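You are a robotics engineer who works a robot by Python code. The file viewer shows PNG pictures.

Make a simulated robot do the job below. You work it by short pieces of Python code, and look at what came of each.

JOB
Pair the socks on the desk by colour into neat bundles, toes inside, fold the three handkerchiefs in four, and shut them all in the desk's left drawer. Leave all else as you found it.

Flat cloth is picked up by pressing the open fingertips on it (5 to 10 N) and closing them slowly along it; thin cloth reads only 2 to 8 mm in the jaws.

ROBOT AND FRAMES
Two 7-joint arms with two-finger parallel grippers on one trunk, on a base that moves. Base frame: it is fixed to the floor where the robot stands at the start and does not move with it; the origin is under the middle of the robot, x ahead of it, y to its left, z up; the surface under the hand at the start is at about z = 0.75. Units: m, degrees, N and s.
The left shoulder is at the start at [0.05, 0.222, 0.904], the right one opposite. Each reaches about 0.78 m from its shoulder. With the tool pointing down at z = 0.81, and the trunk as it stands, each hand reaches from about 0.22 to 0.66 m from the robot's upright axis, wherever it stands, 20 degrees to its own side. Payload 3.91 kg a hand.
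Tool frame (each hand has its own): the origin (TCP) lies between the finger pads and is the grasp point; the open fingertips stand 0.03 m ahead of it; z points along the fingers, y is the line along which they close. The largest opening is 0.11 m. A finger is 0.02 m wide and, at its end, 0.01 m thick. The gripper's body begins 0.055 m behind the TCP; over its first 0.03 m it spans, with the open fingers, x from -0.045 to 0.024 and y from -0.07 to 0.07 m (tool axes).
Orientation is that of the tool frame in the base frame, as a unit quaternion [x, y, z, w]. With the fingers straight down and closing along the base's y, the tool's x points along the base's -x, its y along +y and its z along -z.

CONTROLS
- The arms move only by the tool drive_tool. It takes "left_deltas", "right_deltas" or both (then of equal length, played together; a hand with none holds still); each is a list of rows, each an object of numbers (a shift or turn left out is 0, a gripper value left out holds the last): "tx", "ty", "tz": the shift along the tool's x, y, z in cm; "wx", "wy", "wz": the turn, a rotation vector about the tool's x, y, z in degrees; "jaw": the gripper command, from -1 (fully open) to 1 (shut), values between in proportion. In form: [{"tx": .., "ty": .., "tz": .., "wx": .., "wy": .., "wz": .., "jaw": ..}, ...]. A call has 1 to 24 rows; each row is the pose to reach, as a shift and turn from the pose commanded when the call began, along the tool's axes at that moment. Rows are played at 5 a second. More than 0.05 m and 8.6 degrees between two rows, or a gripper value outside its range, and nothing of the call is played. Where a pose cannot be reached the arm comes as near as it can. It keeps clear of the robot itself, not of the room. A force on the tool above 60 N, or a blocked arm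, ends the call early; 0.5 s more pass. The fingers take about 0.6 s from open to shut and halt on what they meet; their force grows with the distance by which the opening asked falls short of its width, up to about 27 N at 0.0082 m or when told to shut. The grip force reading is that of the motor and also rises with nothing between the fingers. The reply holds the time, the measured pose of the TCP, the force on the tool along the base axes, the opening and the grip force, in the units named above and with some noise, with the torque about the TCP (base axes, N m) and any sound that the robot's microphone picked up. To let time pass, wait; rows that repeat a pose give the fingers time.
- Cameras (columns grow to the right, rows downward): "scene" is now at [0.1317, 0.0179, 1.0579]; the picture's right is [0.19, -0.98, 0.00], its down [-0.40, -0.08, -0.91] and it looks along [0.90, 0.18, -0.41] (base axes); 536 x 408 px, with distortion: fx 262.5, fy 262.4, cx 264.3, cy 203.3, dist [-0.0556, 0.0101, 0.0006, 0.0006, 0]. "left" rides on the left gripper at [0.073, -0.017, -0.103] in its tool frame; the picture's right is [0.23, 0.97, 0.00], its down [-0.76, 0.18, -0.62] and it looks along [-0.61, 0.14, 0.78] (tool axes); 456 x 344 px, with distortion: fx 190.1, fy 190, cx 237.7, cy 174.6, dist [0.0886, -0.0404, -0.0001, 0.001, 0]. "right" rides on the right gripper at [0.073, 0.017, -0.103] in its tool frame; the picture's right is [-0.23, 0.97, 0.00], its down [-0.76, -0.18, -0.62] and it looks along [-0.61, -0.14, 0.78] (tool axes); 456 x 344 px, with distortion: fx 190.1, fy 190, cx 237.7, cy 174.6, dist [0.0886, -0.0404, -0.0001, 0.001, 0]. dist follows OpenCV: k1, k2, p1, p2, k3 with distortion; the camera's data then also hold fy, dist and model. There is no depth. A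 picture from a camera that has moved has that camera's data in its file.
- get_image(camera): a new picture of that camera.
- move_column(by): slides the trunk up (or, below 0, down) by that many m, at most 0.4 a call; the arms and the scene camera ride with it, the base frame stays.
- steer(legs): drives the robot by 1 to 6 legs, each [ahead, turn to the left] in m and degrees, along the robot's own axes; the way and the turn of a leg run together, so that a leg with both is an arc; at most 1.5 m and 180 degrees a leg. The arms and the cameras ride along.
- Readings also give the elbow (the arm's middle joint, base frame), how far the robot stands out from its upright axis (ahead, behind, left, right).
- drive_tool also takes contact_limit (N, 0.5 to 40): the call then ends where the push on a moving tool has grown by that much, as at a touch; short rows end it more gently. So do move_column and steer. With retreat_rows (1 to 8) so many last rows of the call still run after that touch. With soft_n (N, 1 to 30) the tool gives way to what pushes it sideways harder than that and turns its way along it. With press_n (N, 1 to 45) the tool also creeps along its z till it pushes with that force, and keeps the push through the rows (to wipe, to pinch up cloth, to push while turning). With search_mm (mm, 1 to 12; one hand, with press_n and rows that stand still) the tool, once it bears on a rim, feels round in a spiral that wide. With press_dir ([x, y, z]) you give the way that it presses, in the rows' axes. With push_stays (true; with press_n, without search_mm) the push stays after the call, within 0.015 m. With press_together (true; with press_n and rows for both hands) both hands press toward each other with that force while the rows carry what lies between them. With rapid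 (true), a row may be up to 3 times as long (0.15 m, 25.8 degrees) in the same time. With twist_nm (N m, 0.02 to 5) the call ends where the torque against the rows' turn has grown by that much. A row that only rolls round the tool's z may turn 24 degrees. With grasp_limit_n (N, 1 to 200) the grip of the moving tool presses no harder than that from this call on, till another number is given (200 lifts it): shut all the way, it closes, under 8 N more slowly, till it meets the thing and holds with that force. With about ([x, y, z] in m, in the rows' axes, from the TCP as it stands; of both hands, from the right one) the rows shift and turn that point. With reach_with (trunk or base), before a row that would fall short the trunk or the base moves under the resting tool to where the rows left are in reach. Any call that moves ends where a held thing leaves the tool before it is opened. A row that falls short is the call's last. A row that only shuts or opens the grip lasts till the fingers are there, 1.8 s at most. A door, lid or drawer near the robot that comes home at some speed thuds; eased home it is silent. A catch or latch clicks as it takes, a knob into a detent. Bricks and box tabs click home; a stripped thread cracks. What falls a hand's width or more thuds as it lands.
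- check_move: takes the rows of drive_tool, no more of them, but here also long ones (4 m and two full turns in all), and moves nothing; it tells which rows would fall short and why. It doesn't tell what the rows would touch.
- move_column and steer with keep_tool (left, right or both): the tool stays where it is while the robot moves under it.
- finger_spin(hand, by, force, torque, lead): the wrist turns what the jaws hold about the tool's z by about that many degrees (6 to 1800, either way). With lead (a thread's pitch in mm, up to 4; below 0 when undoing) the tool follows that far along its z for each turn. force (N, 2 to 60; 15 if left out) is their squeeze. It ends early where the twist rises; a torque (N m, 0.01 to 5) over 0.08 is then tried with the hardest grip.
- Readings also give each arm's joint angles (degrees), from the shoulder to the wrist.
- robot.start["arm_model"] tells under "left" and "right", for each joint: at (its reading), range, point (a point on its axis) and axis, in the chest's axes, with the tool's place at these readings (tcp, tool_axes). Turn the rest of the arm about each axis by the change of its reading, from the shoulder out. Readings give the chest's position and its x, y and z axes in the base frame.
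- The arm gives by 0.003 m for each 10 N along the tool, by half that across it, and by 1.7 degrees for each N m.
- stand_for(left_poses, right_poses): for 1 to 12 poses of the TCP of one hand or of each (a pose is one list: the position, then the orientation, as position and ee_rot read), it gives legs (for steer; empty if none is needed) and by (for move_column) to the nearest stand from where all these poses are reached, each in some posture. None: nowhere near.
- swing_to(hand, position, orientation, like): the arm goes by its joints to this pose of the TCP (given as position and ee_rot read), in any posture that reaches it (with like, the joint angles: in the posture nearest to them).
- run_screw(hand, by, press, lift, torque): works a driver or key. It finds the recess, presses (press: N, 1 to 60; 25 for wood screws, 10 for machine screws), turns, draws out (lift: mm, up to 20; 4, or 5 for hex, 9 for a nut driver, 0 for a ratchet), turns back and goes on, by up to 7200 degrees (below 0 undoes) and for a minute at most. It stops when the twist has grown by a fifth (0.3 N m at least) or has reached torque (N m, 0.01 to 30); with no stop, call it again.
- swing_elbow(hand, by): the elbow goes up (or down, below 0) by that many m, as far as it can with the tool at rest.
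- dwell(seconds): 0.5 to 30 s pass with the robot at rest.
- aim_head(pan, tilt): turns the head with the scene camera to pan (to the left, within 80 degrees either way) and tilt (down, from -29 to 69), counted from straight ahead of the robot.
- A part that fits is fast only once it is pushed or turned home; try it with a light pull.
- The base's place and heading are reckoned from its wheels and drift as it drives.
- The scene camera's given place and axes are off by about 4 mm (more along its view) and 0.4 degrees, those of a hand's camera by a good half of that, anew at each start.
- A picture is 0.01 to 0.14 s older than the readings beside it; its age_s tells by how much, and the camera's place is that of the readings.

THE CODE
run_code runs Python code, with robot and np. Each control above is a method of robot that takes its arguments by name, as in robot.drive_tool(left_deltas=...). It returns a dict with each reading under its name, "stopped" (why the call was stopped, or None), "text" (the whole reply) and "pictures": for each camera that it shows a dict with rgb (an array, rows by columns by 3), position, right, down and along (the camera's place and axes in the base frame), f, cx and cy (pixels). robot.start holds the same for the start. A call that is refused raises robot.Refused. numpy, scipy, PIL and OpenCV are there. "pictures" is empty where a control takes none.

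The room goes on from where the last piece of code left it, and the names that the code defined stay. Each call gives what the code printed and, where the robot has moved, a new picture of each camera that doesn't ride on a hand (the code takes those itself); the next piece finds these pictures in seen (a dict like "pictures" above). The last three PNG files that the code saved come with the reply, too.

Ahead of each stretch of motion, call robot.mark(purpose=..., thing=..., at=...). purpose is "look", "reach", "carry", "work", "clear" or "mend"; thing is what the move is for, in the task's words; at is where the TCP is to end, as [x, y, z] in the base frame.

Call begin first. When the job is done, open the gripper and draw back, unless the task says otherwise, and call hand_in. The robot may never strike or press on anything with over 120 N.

Request:
begin()

```text
The code runs in /workdir/runs/start0.
time: 0.0
left_position: [0.4304, 0.2993, 0.9752]
left_ee_rot: [0.0, 1.0, 0.0, 0.0]
left_ft_force: [0.0, 0.0, 0.0]
left_wrist_torque: [0.0, 0.0, 0.0]
left_grip_width: 0.11
left_finger_force: 0.0
left_joint angles: [150.8, -21.4, 132.6, 82.1, -144.9, -91.0, -39.0]
left_elbow: [0.2, 0.127, 1.144]
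right_position: [0.4616, -0.0272, 0.8244]
right_ee_rot: [0.0, 1.0, 0.0, 0.0]
right_ft_force: [0.0, 0.0, 0.0]
right_wrist_torque: [0.0, 0.0, 0.0]
right_grip_width: 0.11
right_finger_force: 0.1
right_joint angles: [101.0, 15.4, -84.2, 81.9, -80.6, 99.9, -112.2]
right_elbow: [0.337, -0.282, 0.961]
trunk travel left (down, up): [-0.146, 0.337]
robot x, y, heading: [0.0047, 0.0022, 0.1]
stands out: [0.51, 0.29, 0.37, 0.34]
chest position: [0.0, -0.0, 0.9039]
chest axes: [[1.0, 0.0, 0.0], [0.0, 1.0, 0.0], [0.0, 0.0, 1.0]]
head pan, tilt: [11.1, 24.2]
at 0 s; pictures: scene
```

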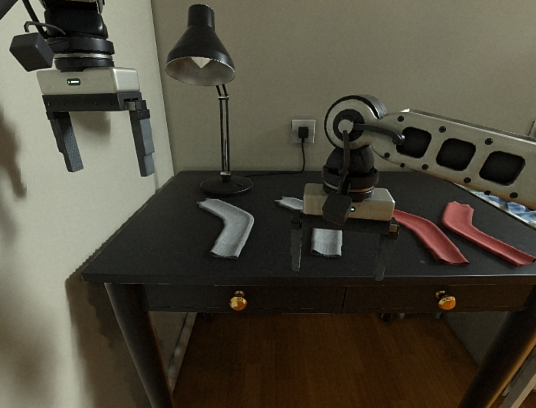

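```python
import numpy as np, cv2, json
from PIL import Image
print({k:(v if k!='pictures' else None) for k,v in robot.start.items()})
for c in ['left','right','scene']:
    r=robot.get_image(camera=c)
    print(r.keys())
    p=r['pictures'][c]
    print({k:v for k,v in p.items() if k!='rgb'})
    Image.fromarray(p['rgb']).resize((p['rgb'].shape[1]*2,p['rgb'].shape[0]*2),Image.LANCZOS).save(f'{c}.png')
```

```text
{'stopped': None, 'text': 'time: 0.0\nleft_position: [0.4304, 0.2993, 0.9752]\nleft_ee_rot: [0.0, 1.0, 0.0, 0.0]\nleft_ft_force: [0.0, 0.0, 0.0]\nleft_wrist_torque: [0.0, 0.0, 0.0]\nleft_grip_width: 0.11\nleft_finger_force: 0.0\nleft_joint angles: [150.8, -21.4, 132.6, 82.1, -144.9, -91.0, -39.0]\nleft_elbow: [0.2, 0.127, 1.144]\nright_position: [0.4616, -0.0272, 0.8244]\nright_ee_rot: [0.0, 1.0, 0.0, 0.0]\nright_ft_force: [0.0, 0.0, 0.0]\nright_wrist_torque: [0.0, 0.0, 0.0]\nright_grip_width: 0.11\nright_finger_force: 0.1\nright_joint angles: [101.0, 15.4, -84.2, 81.9, -80.6, 99.9, -112.2]\nright_elbow: [0.337, -0.282, 0.961]\ntrunk travel left (down, up): [-0.146, 0.337]\nrobot x, y, heading: [0.0047, 0.0022, 0.1]\nstands out: [0.51, 0.29, 0.37, 0.34]\nchest position: [0.0, -0.0, 0.9039]\nchest axes: [[1.0, 0.0, 0.0], [0.0, 1.0, 0.0], [0.0, 0.0, 1.0]]\nhead pan, tilt: [11.1, 24.2]', 'time': 0.0, 'left_position': [0.4304, 0.2993, 0.9752], 'left_ee_rot': [0.0, 1.0, 0.0, 0.0], 'left_ft_force': [0.0, 0.0, 0.0], 'left_wrist_torque': [0.0, 0.0, 0.0], 'left_grip_width': 0.11, 'left_finger_force': 0.0, 'left_joint angles': [150.8, -21.4, 132.6, 82.1, -144.9, -91.0, -39.0], 'left_elbow': [0.2, 0.127, 1.144], 'right_position': [0.4616, -0.0272, 0.8244], 'right_ee_rot': [0.0, 1.0, 0.0, 0.0], 'right_ft_force': [0.0, 0.0, 0.0], 'right_wrist_torque': [0.0, 0.0, 0.0], 'right_grip_width':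 0.11, 'right_finger_force': 0.1, 'right_joint angles': [101.0, 15.4, -84.2, 81.9, -80.6, 99.9, -112.2], 'right_elbow': [0.337, -0.282, 0.961], 'trunk travel left (down, up)': [-0.146, 0.337], 'robot x, y, heading': [0.0047, 0.0022, 0.1], 'stands out': [0.51, 0.29, 0.37, 0.34], 'chest position': [0.0, -0.0, 0.9039], 'chest axes': [[1.0, 0.0, 0.0], [0.0, 1.0, 0.0], [0.0, 0.0, 1.0]], 'head pan, tilt': [11.1, 24.2], 'pictures': None, 'arm_model': {'left': {'at': [150.8, -21.42, 132.56, 82.1, -144.91, -91.0, -39.01], 'range': [[-66.0, 170.0], [-23.0, 147.0], [-147.0, 147.0], [2.0, 144.0], [-164.0, 164.0], [-115.0, 115.0], [-172.0, 172.0]], 'point': [[0.05, 0.1578, 0.0], [0.05, 0.2222, 0.0], [0.0905, 0.1896, 0.0726], [0.1996, 0.1273, 0.2399], [0.2782, 0.1761, 0.2579], [0.4304, 0.2993, 0.2613], [0.4304, 0.2993, 0.2063]], 'axis': [[0.0, -1.0, 0.0], [-0.8729, 0.0, 0.4878], [-0.4542, 0.3651, -0.8127], [-0.5225, 0.6297, 0.5749], [-0.7772, -0.629, -0.0174], [0.6291, -0.7773, -0.0001], [0.0001, -0.0001, 1.0]], 'slides': [False, False, False, False, False, False, False], 'tcp': [0.4304, 0.2993, 0.0713], 'tool_axes': [[-1.0, 0.0004, 0.0001], [0.0004, 1.0, 0.0001], [-0.0001, 0.0001, -1.0]]}, 'right': {'at': [100.95, 15.38, -84.25, 81.86, -80.61, 99.94, -112.17], 'range': [[-66.0, 170.0], [-23.0, 147.0], [-147.0, 147.0], [2.0, 144.0], [-164.0, 164.0], [-115.0, 115.0], [-172.0, 172.0]], 'point': [[0.05, -0.1578, 0.0], [0.05, -0.2222, 0.0], [0.1345, -0.2459, 0.0164], [0.3365, -0.282, 0.0575], [0.3888, -0.2059, 0.0766], [0.4616, -0.0273, 0.1105], [0.4616, -0.0273, 0.0555]], 'axis': [[0.0, -1.0, 0.0], [0.19, 0.0, -0.9818], [0.9466, -0.2653, 0.1832], [-0.2151, -0.0966, 0.9718], [0.3716, 0.9121, 0.173], [-0.9261, 0.3773, 0.0004], [-0.0003, 0.0005, -1.0]], 'slides': [False, False, False, False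, False, False, False], 'tcp': [0.4616, -0.0272, -0.0795], 'tool_axes': [[-1.0, -0.0001, 0.0003], [-0.0001, 1.0, 0.0005], [-0.0003, 0.0005, -1.0]]}}}
dict_keys(['stopped', 'text', 'taken', 'pictures'])
{'position': array([0.3578, 0.283 , 1.0776]), 'right': array([-2.260e-01,  9.741e-01,  7.000e-04]), 'down': array([0.7614, 0.1763, 0.6239]), 'along': array([ 0.6077,  0.1415, -0.7815]), 'f': 190.1, 'cx': 237.7, 'cy': 174.6, 'fy': 190.0, 'dist': array([ 0.0886, -0.0404, -0.0001,  0.001 ,  0.    ]), 'model': 'radial', 'age_s': 0.019}
dict_keys(['stopped', 'text', 'taken', 'pictures'])
{'position': array([ 0.3885, -0.0094,  0.9274]), 'right': array([0.2276, 0.9738, 0.0013]), 'down': array([ 0.7611, -0.1787,  0.6236]), 'along': array([ 0.6074, -0.1409, -0.7818]), 'f': 190.1, 'cx': 237.7, 'cy': 174.6, 'fy': 190.0, 'dist': array([ 0.0886, -0.0404, -0.0001,  0.001 ,  0.    ]), 'model': 'radial', 'age_s': 0.04}
dict_keys(['stopped', 'text', 'taken', 'pictures'])
{'position': array([0.1317, 0.0179, 1.0579]), 'right': array([ 0.192 , -0.9814,  0.    ]), 'down': array([-0.4016, -0.0786, -0.9124]), 'along': array([ 0.8955,  0.1752, -0.4092]), 'f': 262.5, 'cx': 264.3, 'cy': 203.3, 'fy': 262.4, 'dist': array([-0.0556,  0.0101,  0.0006,  0.0006,  0.    ]), 'model': 'radial', 'age_s': 0.034}
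at 0 s; pictures: left.png, right.png, scene.png
```

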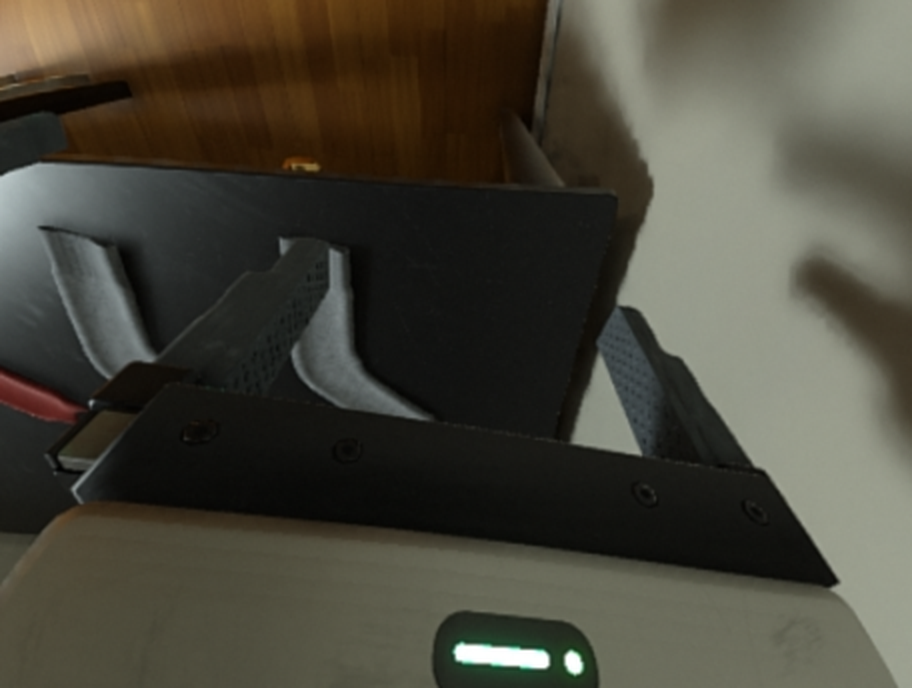

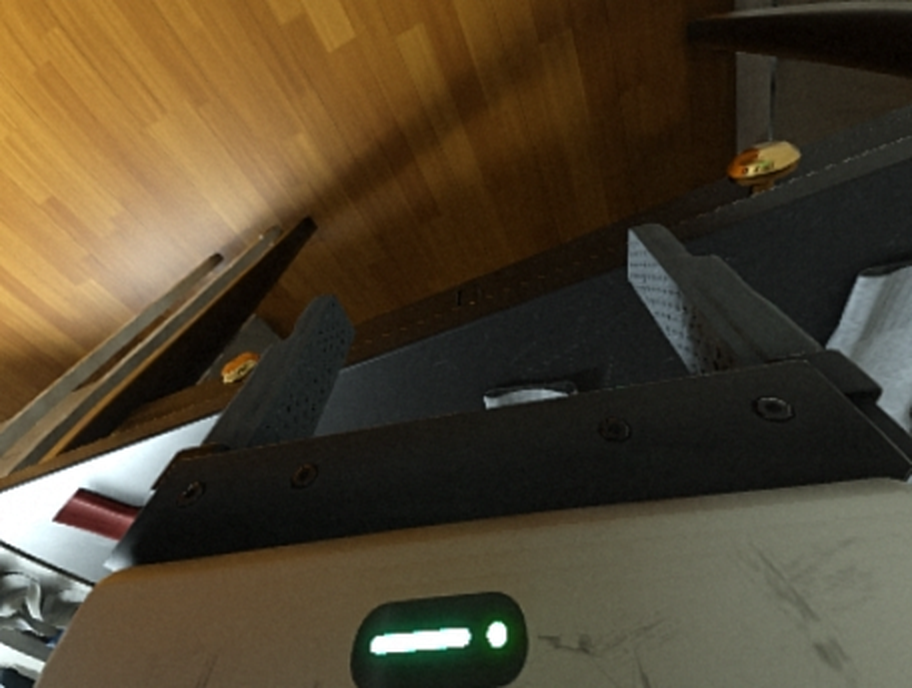

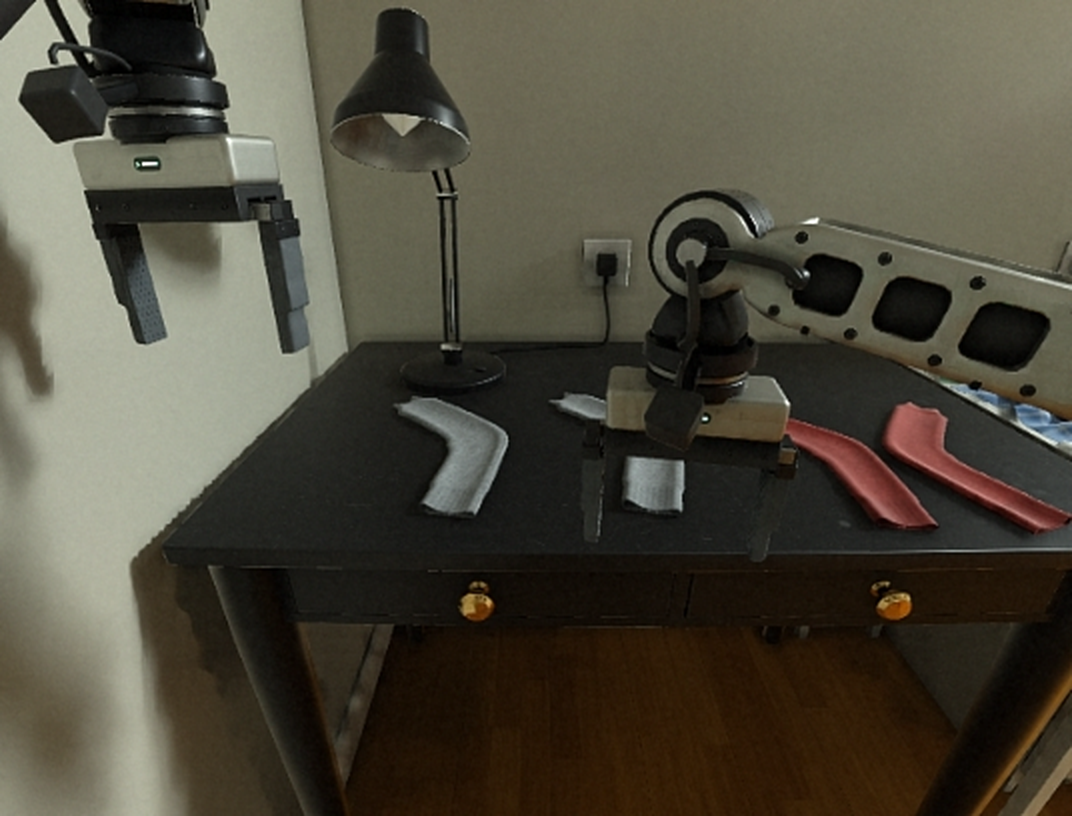

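```python
from scipy.spatial.transform import Rotation as R
def show(p,name,scale=2,crop=None,gamma=1.0):
    a=p['rgb']
    if crop: a=a[crop[1]:crop[3],crop[0]:crop[2]]
    if gamma!=1: a=(255*(a/255.)**gamma).astype(np.uint8)
    Image.fromarray(a).resize((int(a.shape[1]*scale),int(a.shape[0]*scale)),Image.LANCZOS).save(name)
def K(p): return np.array([[p['f'],0,p['cx']],[0,p['fy'],p['cy']],[0,0,1.]])
def ray(p,u,v):
    x=cv2.undistortPointsIter(np.array([[[u,v]]],float),K(p),np.array(p['dist']),None,None,(3,100,1e-9))[0,0]
    d=x[0]*np.array(p['right'])+x[1]*np.array(p['down'])+np.array(p['along'])
    return d/np.linalg.norm(d)
def onz(p,u,v,z=0.75):
    d=ray(p,u,v); o=np.array(p['position']); return o+d*(z-o[2])/d[2]
def proj(p,P):
    P=np.atleast_2d(np.array(P,float))-np.array(p['position'])
    M=np.array([p['right'],p['down'],p['along']])
    c=P@M.T
    return cv2.projectPoints(c,np.zeros(3),np.zeros(3),K(p),np.array(p['dist']))[0][:,0]
def tri(obs):
    A=np.zeros((3,3));b=np.zeros(3)
    for p,u,v in obs:
        d=ray(p,u,v);M=np.eye(3)-np.outer(d,d);A+=M;b+=M@np.array(p['position'])
    X=np.linalg.solve(A,b)
    return X,[np.round(proj(p,X)[0]-[u,v],1) for p,u,v in obs]
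def img(c): return robot.get_image(camera=c)['pictures'][c]
S0=img('scene');L0=img('left');R0=img('right')
np.set_printoptions(precision=4,suppress=True)
robot.mark(purpose='look',thing='handkerchiefs')
r=robot.aim_head(pan=-40,tilt=25)
print(r['text'])
S1=img('scene');show(S1,'a.png',gamma=0.8)
```

```text
time: 1.6
left_position: [0.4304, 0.2994, 0.9752]
left_ee_rot: [0.0, 1.0, 0.0, 0.0]
left_ft_force: [0.0, -0.1, 0.0]
left_wrist_torque: [0.0, 0.0, 0.01]
left_grip_width: 0.11
left_finger_force: 0.1
left_joint angles: [150.8, -21.4, 132.6, 82.1, -144.9, -91.0, -39.0]
left_elbow: [0.2, 0.127, 1.144]
right_position: [0.4616, -0.0272, 0.8244]
right_ee_rot: [0.0, 1.0, 0.0, 0.0]
right_ft_force: [0.0, 0.0, 0.0]
right_wrist_torque: [-0.01, 0.0, 0.0]
right_grip_width: 0.11
right_finger_force: 0.1
right_joint angles: [101.0, 15.4, -84.3, 81.9, -80.6, 99.9, -112.2]
right_elbow: [0.337, -0.282, 0.961]
trunk travel left (down, up): [-0.146, 0.337]
robot x, y, heading: [0.0047, 0.0022, 0.1]
stands out: [0.51, 0.29, 0.37, 0.34]
chest position: [0.0, -0.0, 0.9039]
chest axes: [[1.0, 0.0, 0.0], [0.0, 1.0, 0.0], [0.0, 0.0, 1.0]]
head pan, tilt: [-40.0, 25.0]
at 2 s; pictures: scene, a.png
```

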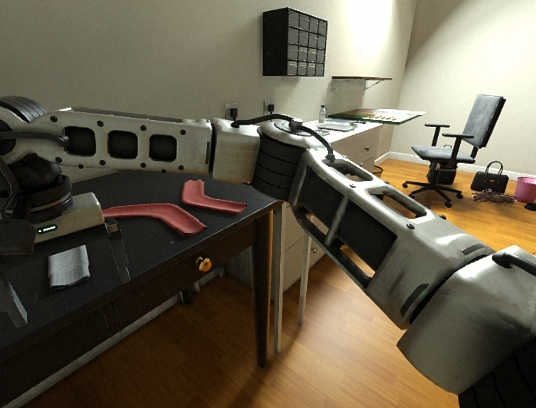

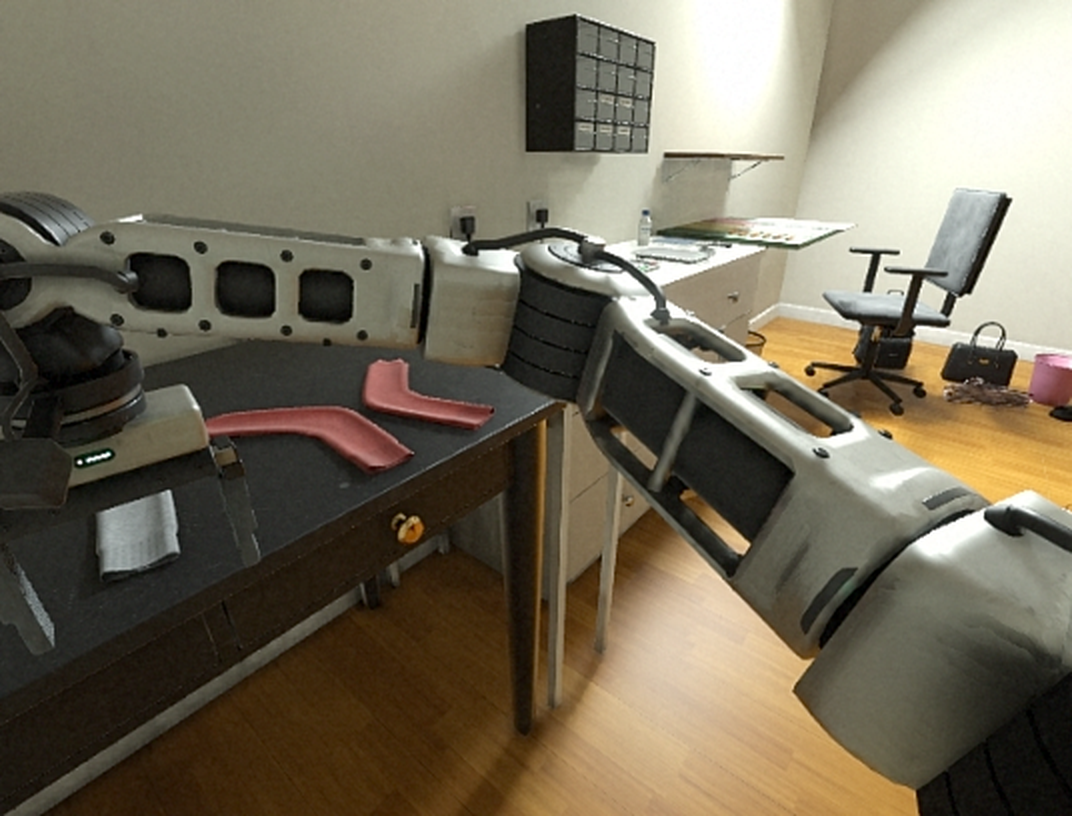

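```python
for n,(u,v) in dict(FL=(82,274),BL=(180,171),frontR=(535,275),sock1cuff=(225,257),sock1toe=(198,203),s2cuff=(326,255),s2toe=(276,201),s3cuff=(453,263),s4cuff=(525,263),s4toe=(457,202),lamp=(226,186),hk=(500,205)).items():
    print(n,onz(S0,u,v))
for n,(u,v) in dict(FR=(282,201),s3cuff=(194,231),s4cuff=(242,208),s4toe=(193,181),BR=(125,170)).items():
    print(n,onz(S1,u,v))
print(tri([(S0,238,303),(L0,150,82),(R0,382,81)]))
print(tri([(S0,446,302),(S1,204,264),(R0,120,184)]))
print(tri([(S0,82,274),(L0,308,97)]))
show(S0,'a.png',scale=5,crop=(400,140,536,290),gamma=0.8)
show(R0,'b.png',scale=6,crop=(0,220,120,344),gamma=0.8)
```

```text
FL [0.4323 0.416  0.75  ]
BL [1.0503 0.5405 0.75  ]
frontR [ 0.585  -0.4015  0.75  ]
sock1cuff [0.5365 0.1761 0.75  ]
sock1toe [0.7709 0.3379 0.75  ]
s2cuff [ 0.5814 -0.0197  0.75  ]
s2toe [0.8282 0.1193 0.75  ]
s3cuff [ 0.5984 -0.2636  0.75  ]
s4cuff [ 0.623  -0.4083  0.75  ]
s4toe [ 0.9258 -0.4123  0.75  ]
lamp [0.9205 0.3037 0.75  ]
hk [ 0.9276 -0.5331  0.75  ]
FR [ 0.5946 -0.5303  0.75  ]
s3cuff [ 0.6035 -0.2652  0.75  ]
s4cuff [ 0.6304 -0.4177  0.75  ]
s4toe [ 0.9081 -0.4118  0.75  ]
BR [ 1.1981 -0.2642  0.75  ]
(array([0.4867, 0.1408, 0.6804]), [array([-1.3,  1.6]), array([-1.4, -0.2]), array([0.2, 2.6])])
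(array([ 0.5587, -0.2556,  0.6833]), [array([1.1, 1.3]), array([-1.3,  2.1]), array([-1.7,  3.3])])
(array([0.4295, 0.4155, 0.7516]), [array([-1.2,  0.3]), array([-1.2,  0.7])])
at 2 s; pictures: a.png, b.png
```

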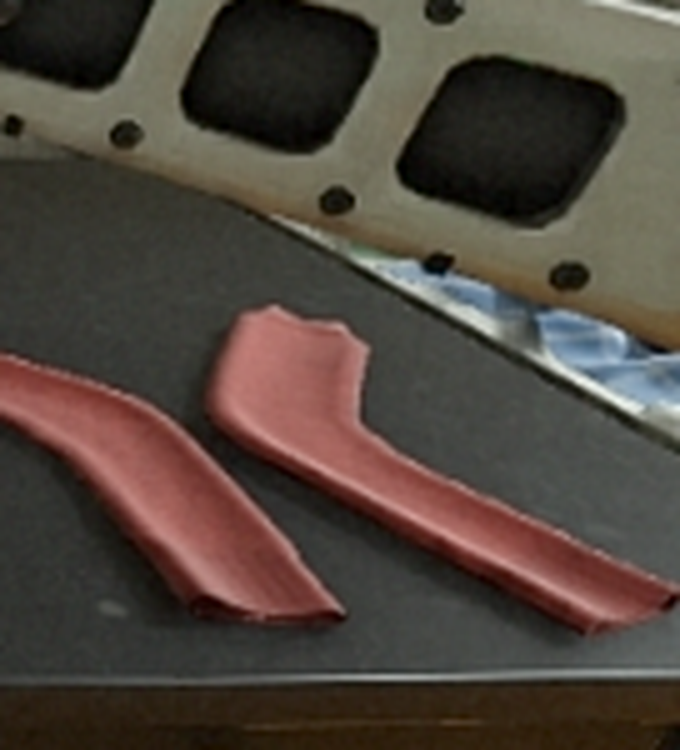

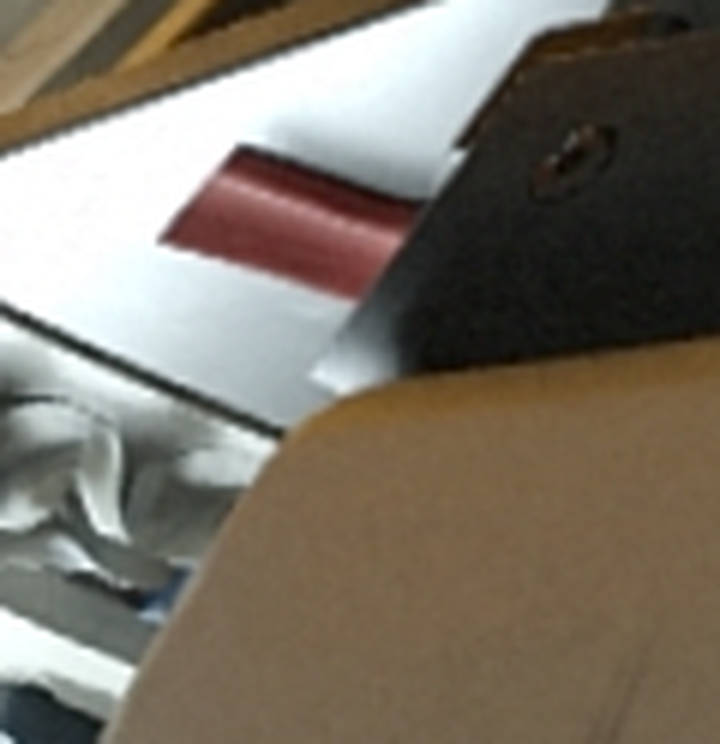

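```python
print('wall foot',onz(L0,268,20,0.0),onz(L0,266,55,0.0),onz(S0,178,375,0.0),onz(S0,190,335,0.0))
robot.mark(purpose='look',thing='handkerchiefs')
r=robot.move_column(by=0.22)
print(r['text'])
S2=img('scene');show(S2,'a.png',gamma=0.8)
R2=img('right');show(R2,'b.png',gamma=0.8)
L2=img('left');show(L2,'c.png',gamma=0.8)
```

```text
wall foot [0.3389 0.4123 0.    ] [0.4592 0.4444 0.    ] [0.7111 0.488  0.    ] [0.8993 0.5232 0.    ]
time: 4.9
left_position: [0.4303, 0.2993, 1.1948]
left_ee_rot: [0.0, 1.0, 0.0, 0.0]
left_ft_force: [-0.2, 0.6, -0.9]
left_wrist_torque: [-0.07, -0.05, -0.2]
left_grip_width: 0.11
left_finger_force: 0.0
left_joint angles: [150.7, -21.5, 132.4, 82.2, -144.8, -91.0, -39.1]
left_elbow: [0.2, 0.127, 1.364]
right_position: [0.4615, -0.027, 1.0436]
right_ee_rot: [0.0, 1.0, 0.0, 0.0]
right_ft_force: [-0.2, -0.4, -0.1]
right_wrist_torque: [0.11, -0.06, 0.0]
right_grip_width: 0.11
right_finger_force: 0.0
right_joint angles: [100.9, 15.4, -84.3, 81.9, -80.7, 99.8, -112.1]
right_elbow: [0.337, -0.282, 1.181]
trunk travel left (down, up): [-0.366, 0.117]
robot x, y, heading: [0.0047, 0.0022, 0.1]
stands out: [0.51, 0.29, 0.37, 0.34]
chest position: [-0.0, -0.0, 1.124]
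chest axes: [[1.0, 0.0, 0.0], [0.0, 1.0, 0.0], [0.0, 0.0, 1.0]]
head pan, tilt: [-40.0, 25.0]
at 5 s; pictures: scene, a.png, b.png, c.png
```

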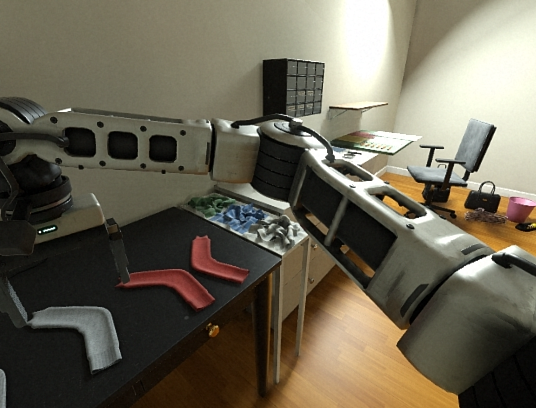

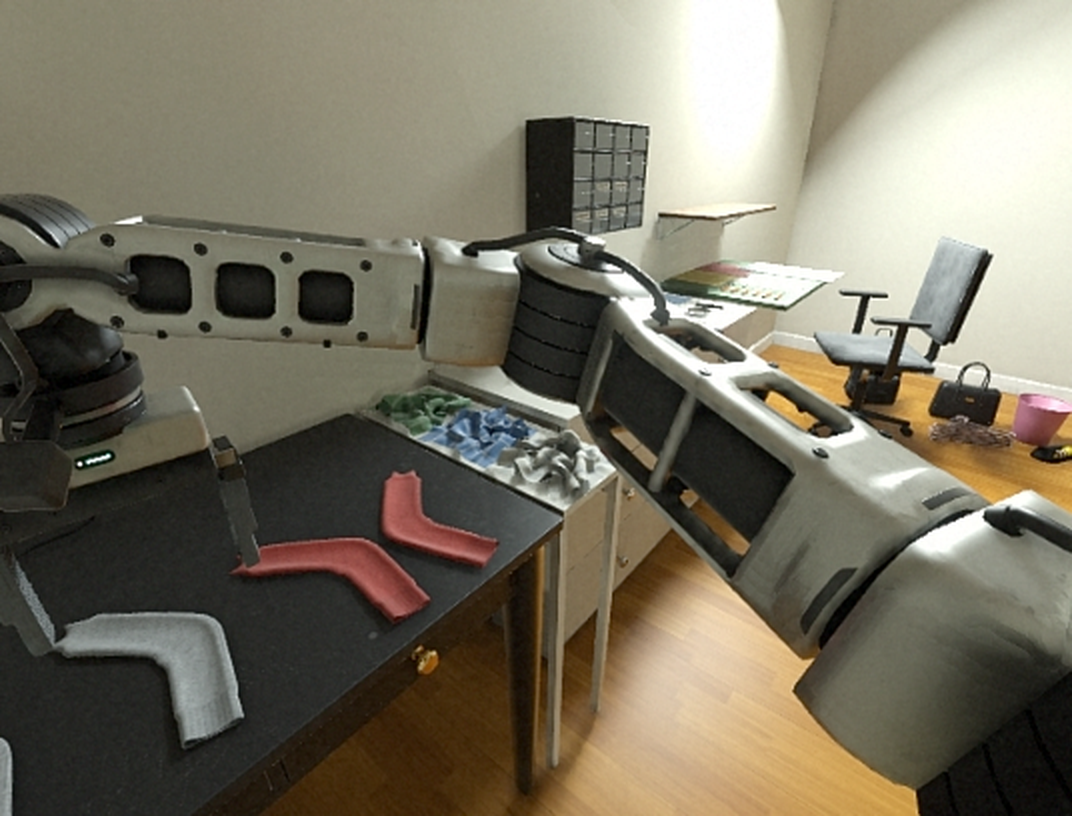

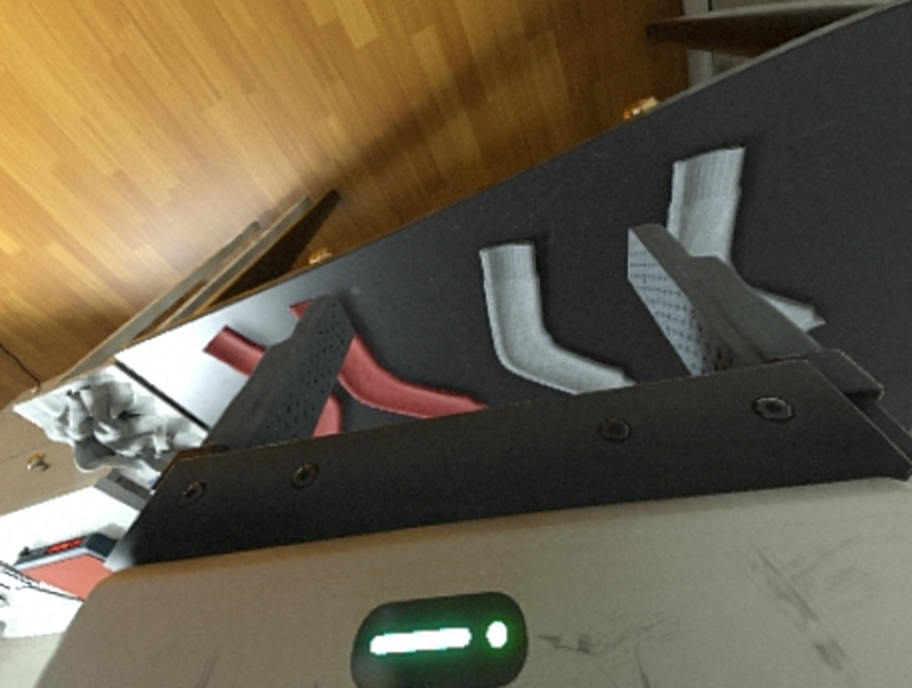

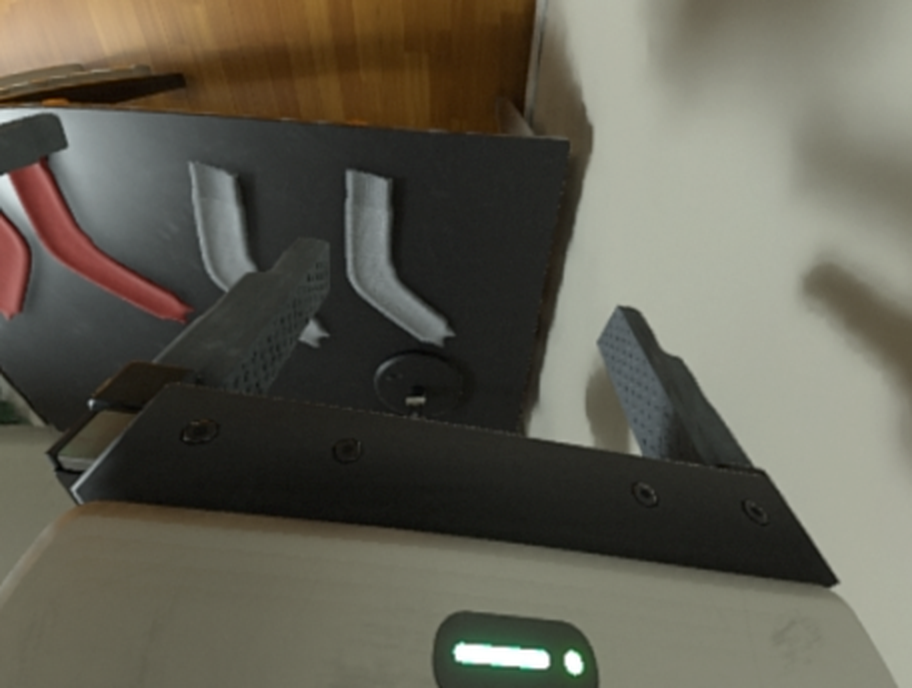

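```python
robot.mark(purpose='look',thing='socks')
r=robot.aim_head(pan=0,tilt=52)
S3=img('scene');show(S3,'a.png',gamma=0.7)
show(S2,'b.png',scale=6,crop=(170,180,330,280),gamma=0.9)
print(S3['position'])
```

```text
[ 0.1158 -0.0001  1.2359]
at 6 s; pictures: scene, a.png, b.png
```

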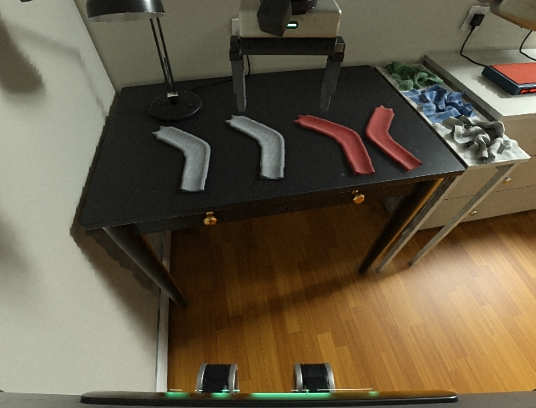

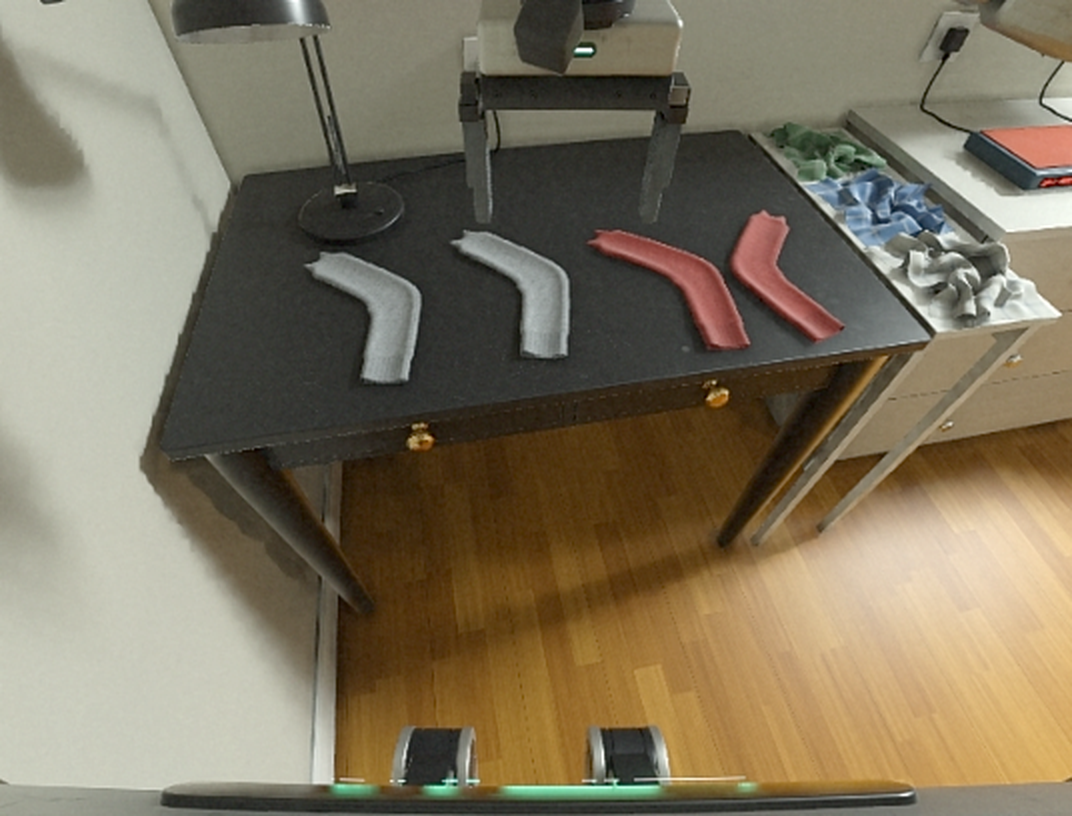

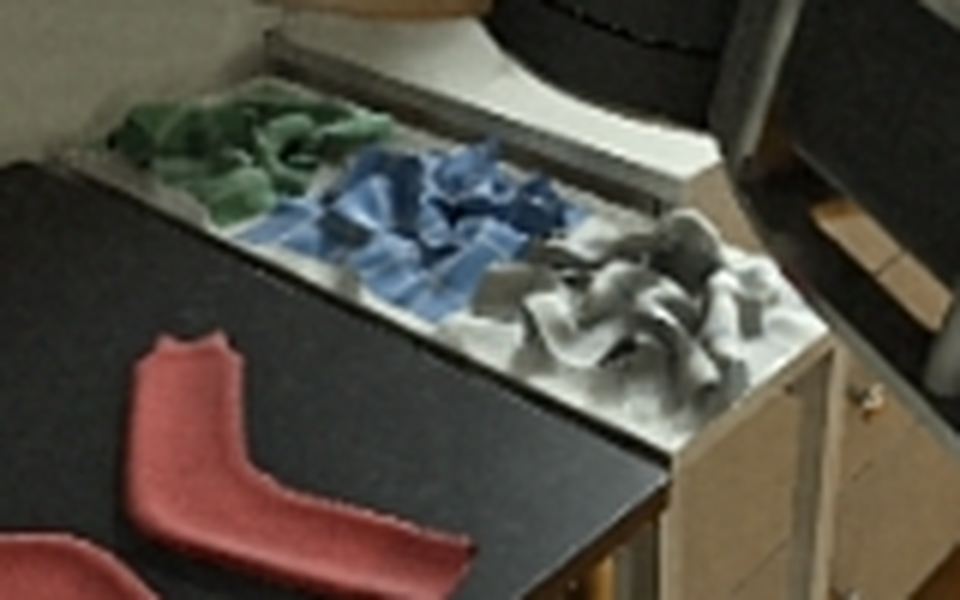

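```python
def topview(p,name,x0,x1,y0,y1,z=0.752,res=0.001,gamma=0.75,grid=0.05,marks=None,ret=False):
    xs=np.arange(x1,x0,-res);ys=np.arange(y1,y0,-res)
    X,Y=np.meshgrid(xs,ys,indexing='ij')
    P=np.stack([X,Y,np.full_like(X,z)],-1)-np.array(p['position'])
    c=P@np.array([p['right'],p['down'],p['along']]).T
    x=c[...,0]/c[...,2];y=c[...,1]/c[...,2];k1,k2,p1,p2,k3=p['dist'];r2=x*x+y*y
    g=1+k1*r2+k2*r2*r2
    u=(x*g+2*p1*x*y+p2*(r2+2*x*x))*p['f']+p['cx'];v=(y*g+p1*(r2+2*y*y)+2*p2*x*y)*p['fy']+p['cy']
    bad=(c[...,2]<0.01)|(r2>2.6);u[bad]=-10
    a=cv2.remap(p['rgb'],u.astype(np.float32),v.astype(np.float32),cv2.INTER_CUBIC)
    raw=a.copy()
    a=(255*(a/255.)**gamma).astype(np.uint8).copy()
    if grid:
        o=a.copy()
        for gx in np.arange(np.ceil(x0/grid)*grid,x1,grid):
            i=int(round((x1-gx)/res));cv2.line(o,(0,i),(a.shape[1],i),(255,255,0),1)
        for gy in np.arange(np.ceil(y0/grid)*grid,y1,grid):
            j=int(round((y1-gy)/res));cv2.line(o,(j,0),(j,a.shape[0]),(255,255,0),1)
        a=cv2.addWeighted(a,0.8,o,0.2,0)
        for gx in np.arange(np.ceil(x0/grid)*grid,x1,grid):
            i=int(round((x1-gx)/res));cv2.putText(a,f'{gx:.2f}',(0,i-2),0,0.4,(0,255,255),1)
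        for gy in np.arange(np.ceil(y0/grid)*grid,y1,grid):
            j=int(round((y1-gy)/res));cv2.putText(a,f'{gy:.2f}',(j-15,12),0,0.4,(0,255,255),1)
    for m in (marks or []):
        cv2.circle(a,(int(round((y1-m[1])/res)),int(round((x1-m[0])/res))),3,(255,0,255),-1)
    if name: Image.fromarray(a).save(name)
    if ret: return raw,X,Y
topview(S3,'a.png',0.38,1.25,-0.8,0.58,res=0.001)
print('wheel front',onz(S3,218,364,0.1),onz(S3,312,364,0.1))
print('lamp rim left',tri([(S0,166,67),(S3,87,13)]),'right',tri([(S0,235,74),(S3,164,10)]))
print('desk FR',tri([(S1,282,201),(S2,282,260),(S3,466,171)]))
print('stand FR',tri([(S2,309,235),(S3,530,158)]))
print('knobL',tri([(S0,238,303),(S3,210,220)]),'knobR',tri([(S0,446,302),(S3,358,198),(S2,213,330)]))
```

```text
wheel front [0.2338 0.1745 0.1   ] [ 0.2338 -0.1796  0.1   ]
lamp rim left (array([0.6504, 0.3137, 1.096 ]), [array([0.7, 0. ]), array([-0.8,  0.1])]) right (array([0.7023, 0.1909, 1.083 ]), [array([-0.,  0.]), array([ 0., -0.])])
desk FR (array([ 0.629 , -0.5684,  0.7268]), [array([1.1, 0. ]), array([-0.9,  0.1]), array([-0.1, -0.1])])
stand FR (array([ 0.5378, -0.5921,  0.86  ]), [array([0.1, 0.1]), array([-0.1, -0.1])])
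knobL (array([0.5031, 0.1428, 0.6679]), [array([ 0.4, -0. ]), array([-0.3,  0. ])]) knobR (array([ 0.5793, -0.2666,  0.6667]), [array([0.2, 0.7]), array([ 1. , -0.2]), array([-1. ,  0.3])])
at 6 s; pictures: a.png
```

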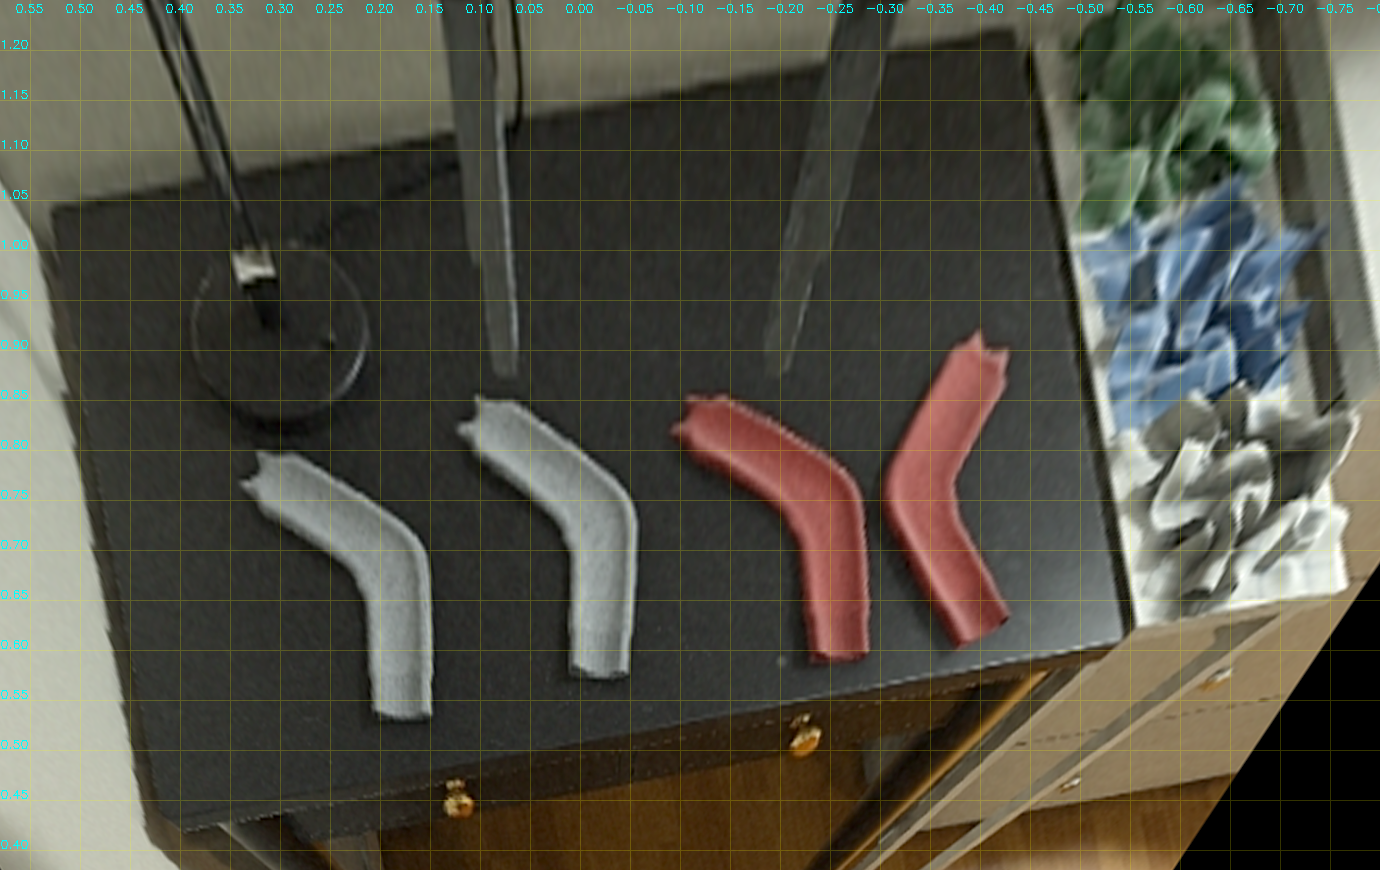

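```python
from scipy.spatial.transform import Slerp
from scipy.interpolate import PchipInterpolator
ST=dict(r)
def upd(r):
    global ST
    if 'left_position' in r: ST=dict(r)
    return r
def brief(r=None):
    r=r or ST
    print('t',r['time'],'stop',r['stopped'],'base',r['robot x, y, heading'],'chest z',r['chest position'][2])
    for h in ['left','right']:
        Rm=R.from_quat(r[h+'_ee_rot']).as_matrix()
        print(' ',h,r[h+'_position'],'yaw %.0f'%np.degrees(np.arctan2(-Rm[0,1],Rm[1,1])),'z',np.round(Rm[:,2],2),'F',r[h+'_ft_force'],'w',r[h+'_grip_width'],'g',r[h+'_finger_force'],'el',r[h+'_elbow'],'q',np.round(r[h+'_joint angles']).astype(int))
    ex=[l for l in r['text'].split('\n') if not l.startswith(('time','left_','right_','trunk travel','robot x','stands out','chest','head pan'))]
    if ex: print('  ',ex)
def ori(yaw,lean=0,ldir=None):
    Rm=R.from_euler('z',yaw,degrees=True)*R.from_euler('y',180,degrees=True)
    if lean:
        a=np.radians(yaw if ldir is None else ldir)
        Rm=R.from_rotvec(np.radians(lean)*np.array([np.sin(a),-np.cos(a),0]))*Rm
    return Rm
def pos(h): return np.array(ST[h+'_position'])
def rot(h): return R.from_quat(ST[h+'_ee_rot'])
JAW={'left':-1.0,'right':-1.0}
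def jw(w): return float(np.clip(1-2*w/0.11,-1,1))
def torows(h,poses):
    p0,R0_=pos(h),rot(h);rows=[]
    for p,Rm,j in poses:
        t=R0_.inv().apply(np.array(p)-p0)*100;w=np.degrees((R0_.inv()*Rm).as_rotvec())
        rows.append(dict(tx=float(t[0]),ty=float(t[1]),tz=float(t[2]),wx=float(w[0]),wy=float(w[1]),wz=float(w[2]),jaw=float(j)))
    return rows
def plan(ways,v=0.2,w=38,nmin=2):
    # ways: {hand:[(p,R|None,width|None),...]}, same count for both hands; smooth path through all
    H=list(ways);n=len(ways[H[0]]);P={};Q={};J={}
    for h in H:
        P[h]=[pos(h)];Q[h]=[rot(h)];J[h]=[JAW[h]]
        for wp in ways[h]:
            wp=list(wp)+[None]*(3-len(wp))
            P[h].append(P[h][-1] if wp[0] is None else np.array(wp[0],float));Q[h].append(Q[h][-1] if wp[1] is None else wp[1]);J[h].append(J[h][-1] if wp[2] is None else jw(wp[2]))
    T=[0]
    for i in range(n):
        T.append(T[-1]+max(1e-3,max(max(np.linalg.norm(P[h][i+1]-P[h][i])/v,np.degrees((Q[h][i].inv()*Q[h][i+1]).magnitude())/w) for h in H)))
    T=np.array(T);N=max(nmin,int(np.ceil(T[-1]/0.2))+1)
    while True:
        sp=np.ones(N)
        if N>=4: sp[0]=sp[-1]=0.45
        if N>=8: sp[1]=sp[-2]=0.85
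        ts=np.minimum(np.cumsum(sp)/sp.sum()*T[-1],T[-1]);out={};ok=True
        for h in H:
            pp=PchipInterpolator(T,np.array(P[h]))(ts) if n>1 else np.array([P[h][0]+(P[h][1]-P[h][0])*t/T[-1] for t in ts])
            rr=Slerp(T,R.concatenate(Q[h]))(ts);jj=np.interp(ts,T,J[h])
            out[h]=[(pp[i],rr[i],jj[i]) for i in range(N)]
            al=np.vstack([P[h][0],pp]);ar=R.concatenate([Q[h][0],rr])
            if np.linalg.norm(np.diff(al,axis=0),axis=1).max()>0.047 or np.degrees((ar[:-1].inv()*ar[1:]).magnitude()).max()>8.2: ok=False
        if ok: return out
        N+=1
def play(out,**kw):
    N=len(next(iter(out.values())));k=int(np.ceil(N/24));edges=np.linspace(0,N,k+1).round().astype(int)
    for a,b in zip(edges[:-1],edges[1:]):
        r=upd(robot.drive_tool(**{h+'_deltas':torows(h,out[h][a:b]) for h in out},**kw))
        for h in out: JAW[h]=out[h][b-1][2]
        err=max(np.linalg.norm(pos(h)-out[h][b-1][0]) for h in out)
        if r['stopped'] or (err>0.012 and b<N):
            print('!! stopped',r['stopped'],'err',err);break
    return r
def go(left=None,right=None,v=0.2,w=38,nmin=2,**kw):
    return play(plan({h:x for h,x in (('left',left),('right',right)) if x},v,w,nmin),**kw)
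def chk(left=None,right=None):
    out=plan({h:x for h,x in (('left',left),('right',right)) if x});N=len(next(iter(out.values())))
    idx=np.unique(np.linspace(0,N-1,min(N,24)).round().astype(int))
    r=robot.check_move(**{h+'_deltas':torows(h,[out[h][i] for i in idx]) for h in out});print('check:',r['text']);return r
AM=robot.start['arm_model']
def fk(h,q):
    m=AM[h];Rm=np.eye(3);t=np.zeros(3);pts=[];axs=[]
    for i in range(7):
        a=np.array(m['axis'][i]);a=a/np.linalg.norm(a);p=np.array(m['point'][i])
        pts.append(Rm@p+t);axs.append(Rm@a)
        Ri=R.from_rotvec(a*np.radians(q[i]-m['at'][i])).as_matrix()
        t=t+Rm@(p-Ri@p);Rm=Rm@Ri
    return Rm@np.array(m['tcp'])+t,Rm@np.array(m['tool_axes']).T,np.array(pts),np.array(axs)
def chest(): return np.array(ST['chest position']),np.array(ST['chest axes']).T
def track(h,poses,q=None,C=None):
    # least-change IK along poses: a rough forecast of joints and elbow
    q=np.array(ST[h+'_joint angles'] if q is None else q,float);c,A=C or chest();rg=np.array(AM[h]['range']);res=[]
    for p,Rm,*_ in poses:
        pt=A.T@(np.array(p)-c);Rt=A.T@Rm.as_matrix()
        for it in range(40):
            t,Rc,pts,axs=fk(h,q);e=np.r_[pt-t,0.3*R.from_matrix(Rt@Rc.T).as_rotvec()]
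            if np.linalg.norm(e)<3e-4:break
            Jm=np.vstack([np.cross(axs,t-pts).T,0.3*axs.T])
            W=np.clip(np.minimum(q-rg[:,0],rg[:,1]-q)/15,0.05,1)
            dq=W*(Jm.T@np.linalg.solve((Jm*W)@Jm.T+1e-4*np.eye(6),e))
            q=np.clip(q+np.clip(np.degrees(dq),-6,6),rg[:,0],rg[:,1])
        res.append((q.copy(),A@pts[3]+c,np.linalg.norm(e)))
    return res
def fore(left=None,right=None):
    out=plan({h:x for h,x in (('left',left),('right',right)) if x})
    for h in out:
        t=track(h,out[h])
        for i in np.unique(np.linspace(0,len(t)-1,5).astype(int)): print(h,np.round(out[h][i][0],3),np.round(t[i][0]).astype(int),'el',np.round(t[i][1],2),'e %.3f'%t[i][2])
Lw=[((0.31,0.19,0.96),ori(-30))];Rw=[((0.31,-0.22,0.96),ori(-45))]
fore(Lw,Rw);chk(Lw,Rw)
```

```text
left [0.423 0.293 1.181] [ 153  -23  135   87 -145  -88  -41] el [0.19 0.12 1.37] e 0.000
left [0.394 0.266 1.124] [ 160  -23  147  103 -148  -74  -45] el [0.16 0.12 1.38] e 0.011
left [0.362 0.238 1.062] [ 161  -23  147  118 -141  -63  -57] el [0.15 0.12 1.38] e 0.068
left [0.331 0.209 1.   ] [ 160  -23  147  131 -129  -53  -71] el [0.16 0.12 1.38] e 0.123
left [0.31 0.19 0.96] [ 157  -23  147  139 -117  -46  -83] el [0.17 0.12 1.37] e 0.162
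right [ 0.453 -0.038  1.039] [ 101   18  -84   86  -80   99 -108] el [ 0.33 -0.3   1.18] e 0.000
right [ 0.416 -0.085  1.019] [ 99  30 -85 102 -80  97 -93] el [ 0.31 -0.35  1.17] e 0.000
right [ 0.376 -0.136  0.997] [ 98  42 -86 116 -81  95 -80] el [ 0.28 -0.41  1.16] e 0.000
right [ 0.336 -0.187  0.974] [ 96  56 -88 128 -83  93 -69] el [ 0.23 -0.46  1.14] e 0.000
right [ 0.31 -0.22  0.96] [ 95  65 -89 135 -85  92 -65] el [ 0.19 -0.48  1.14] e 0.000
check: left hand would fall short: row 3, 4, 5, 6, 7, 8, 9 (row 3: the arm would meet the robot's body; short by 0.027 m and 3.0 degrees; another posture of the arm reaches the last pose; with reach_with the robot looks for a place from which the rows are in reach)
at 6 s; pictures: scene
```

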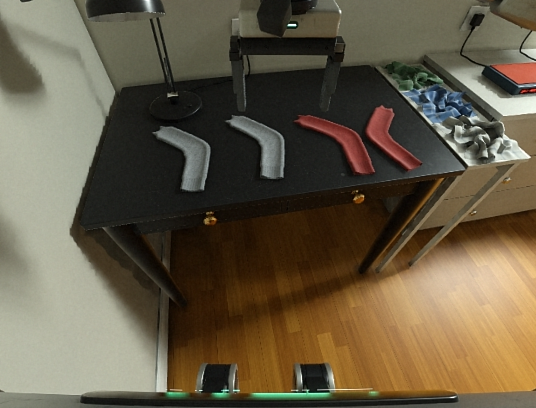

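```python
robot.mark(purpose='look',thing='desk')
upd(robot.aim_head(pan=-35,tilt=60))
S4=img('scene');show(S4,'a.png',gamma=0.7)
show(S3,'b.png',scale=5,crop=(170,340,370,408),gamma=0.6)
print(S4['position'])
print('right leg foot',onz(S3,361,272,0),'left leg foot',onz(S3,183,305,0),'stand feet',onz(S3,378,271,0),onz(S3,411,265,0))
```

```text
[ 0.095  -0.0387  1.226 ]
right leg foot [ 0.6438 -0.4838  0.    ] left leg foot [0.4823 0.3766 0.    ] stand feet [ 0.6481 -0.5714  0.    ] [ 0.6784 -0.7522  0.    ]
at 8 s; pictures: scene, a.png, b.png
```

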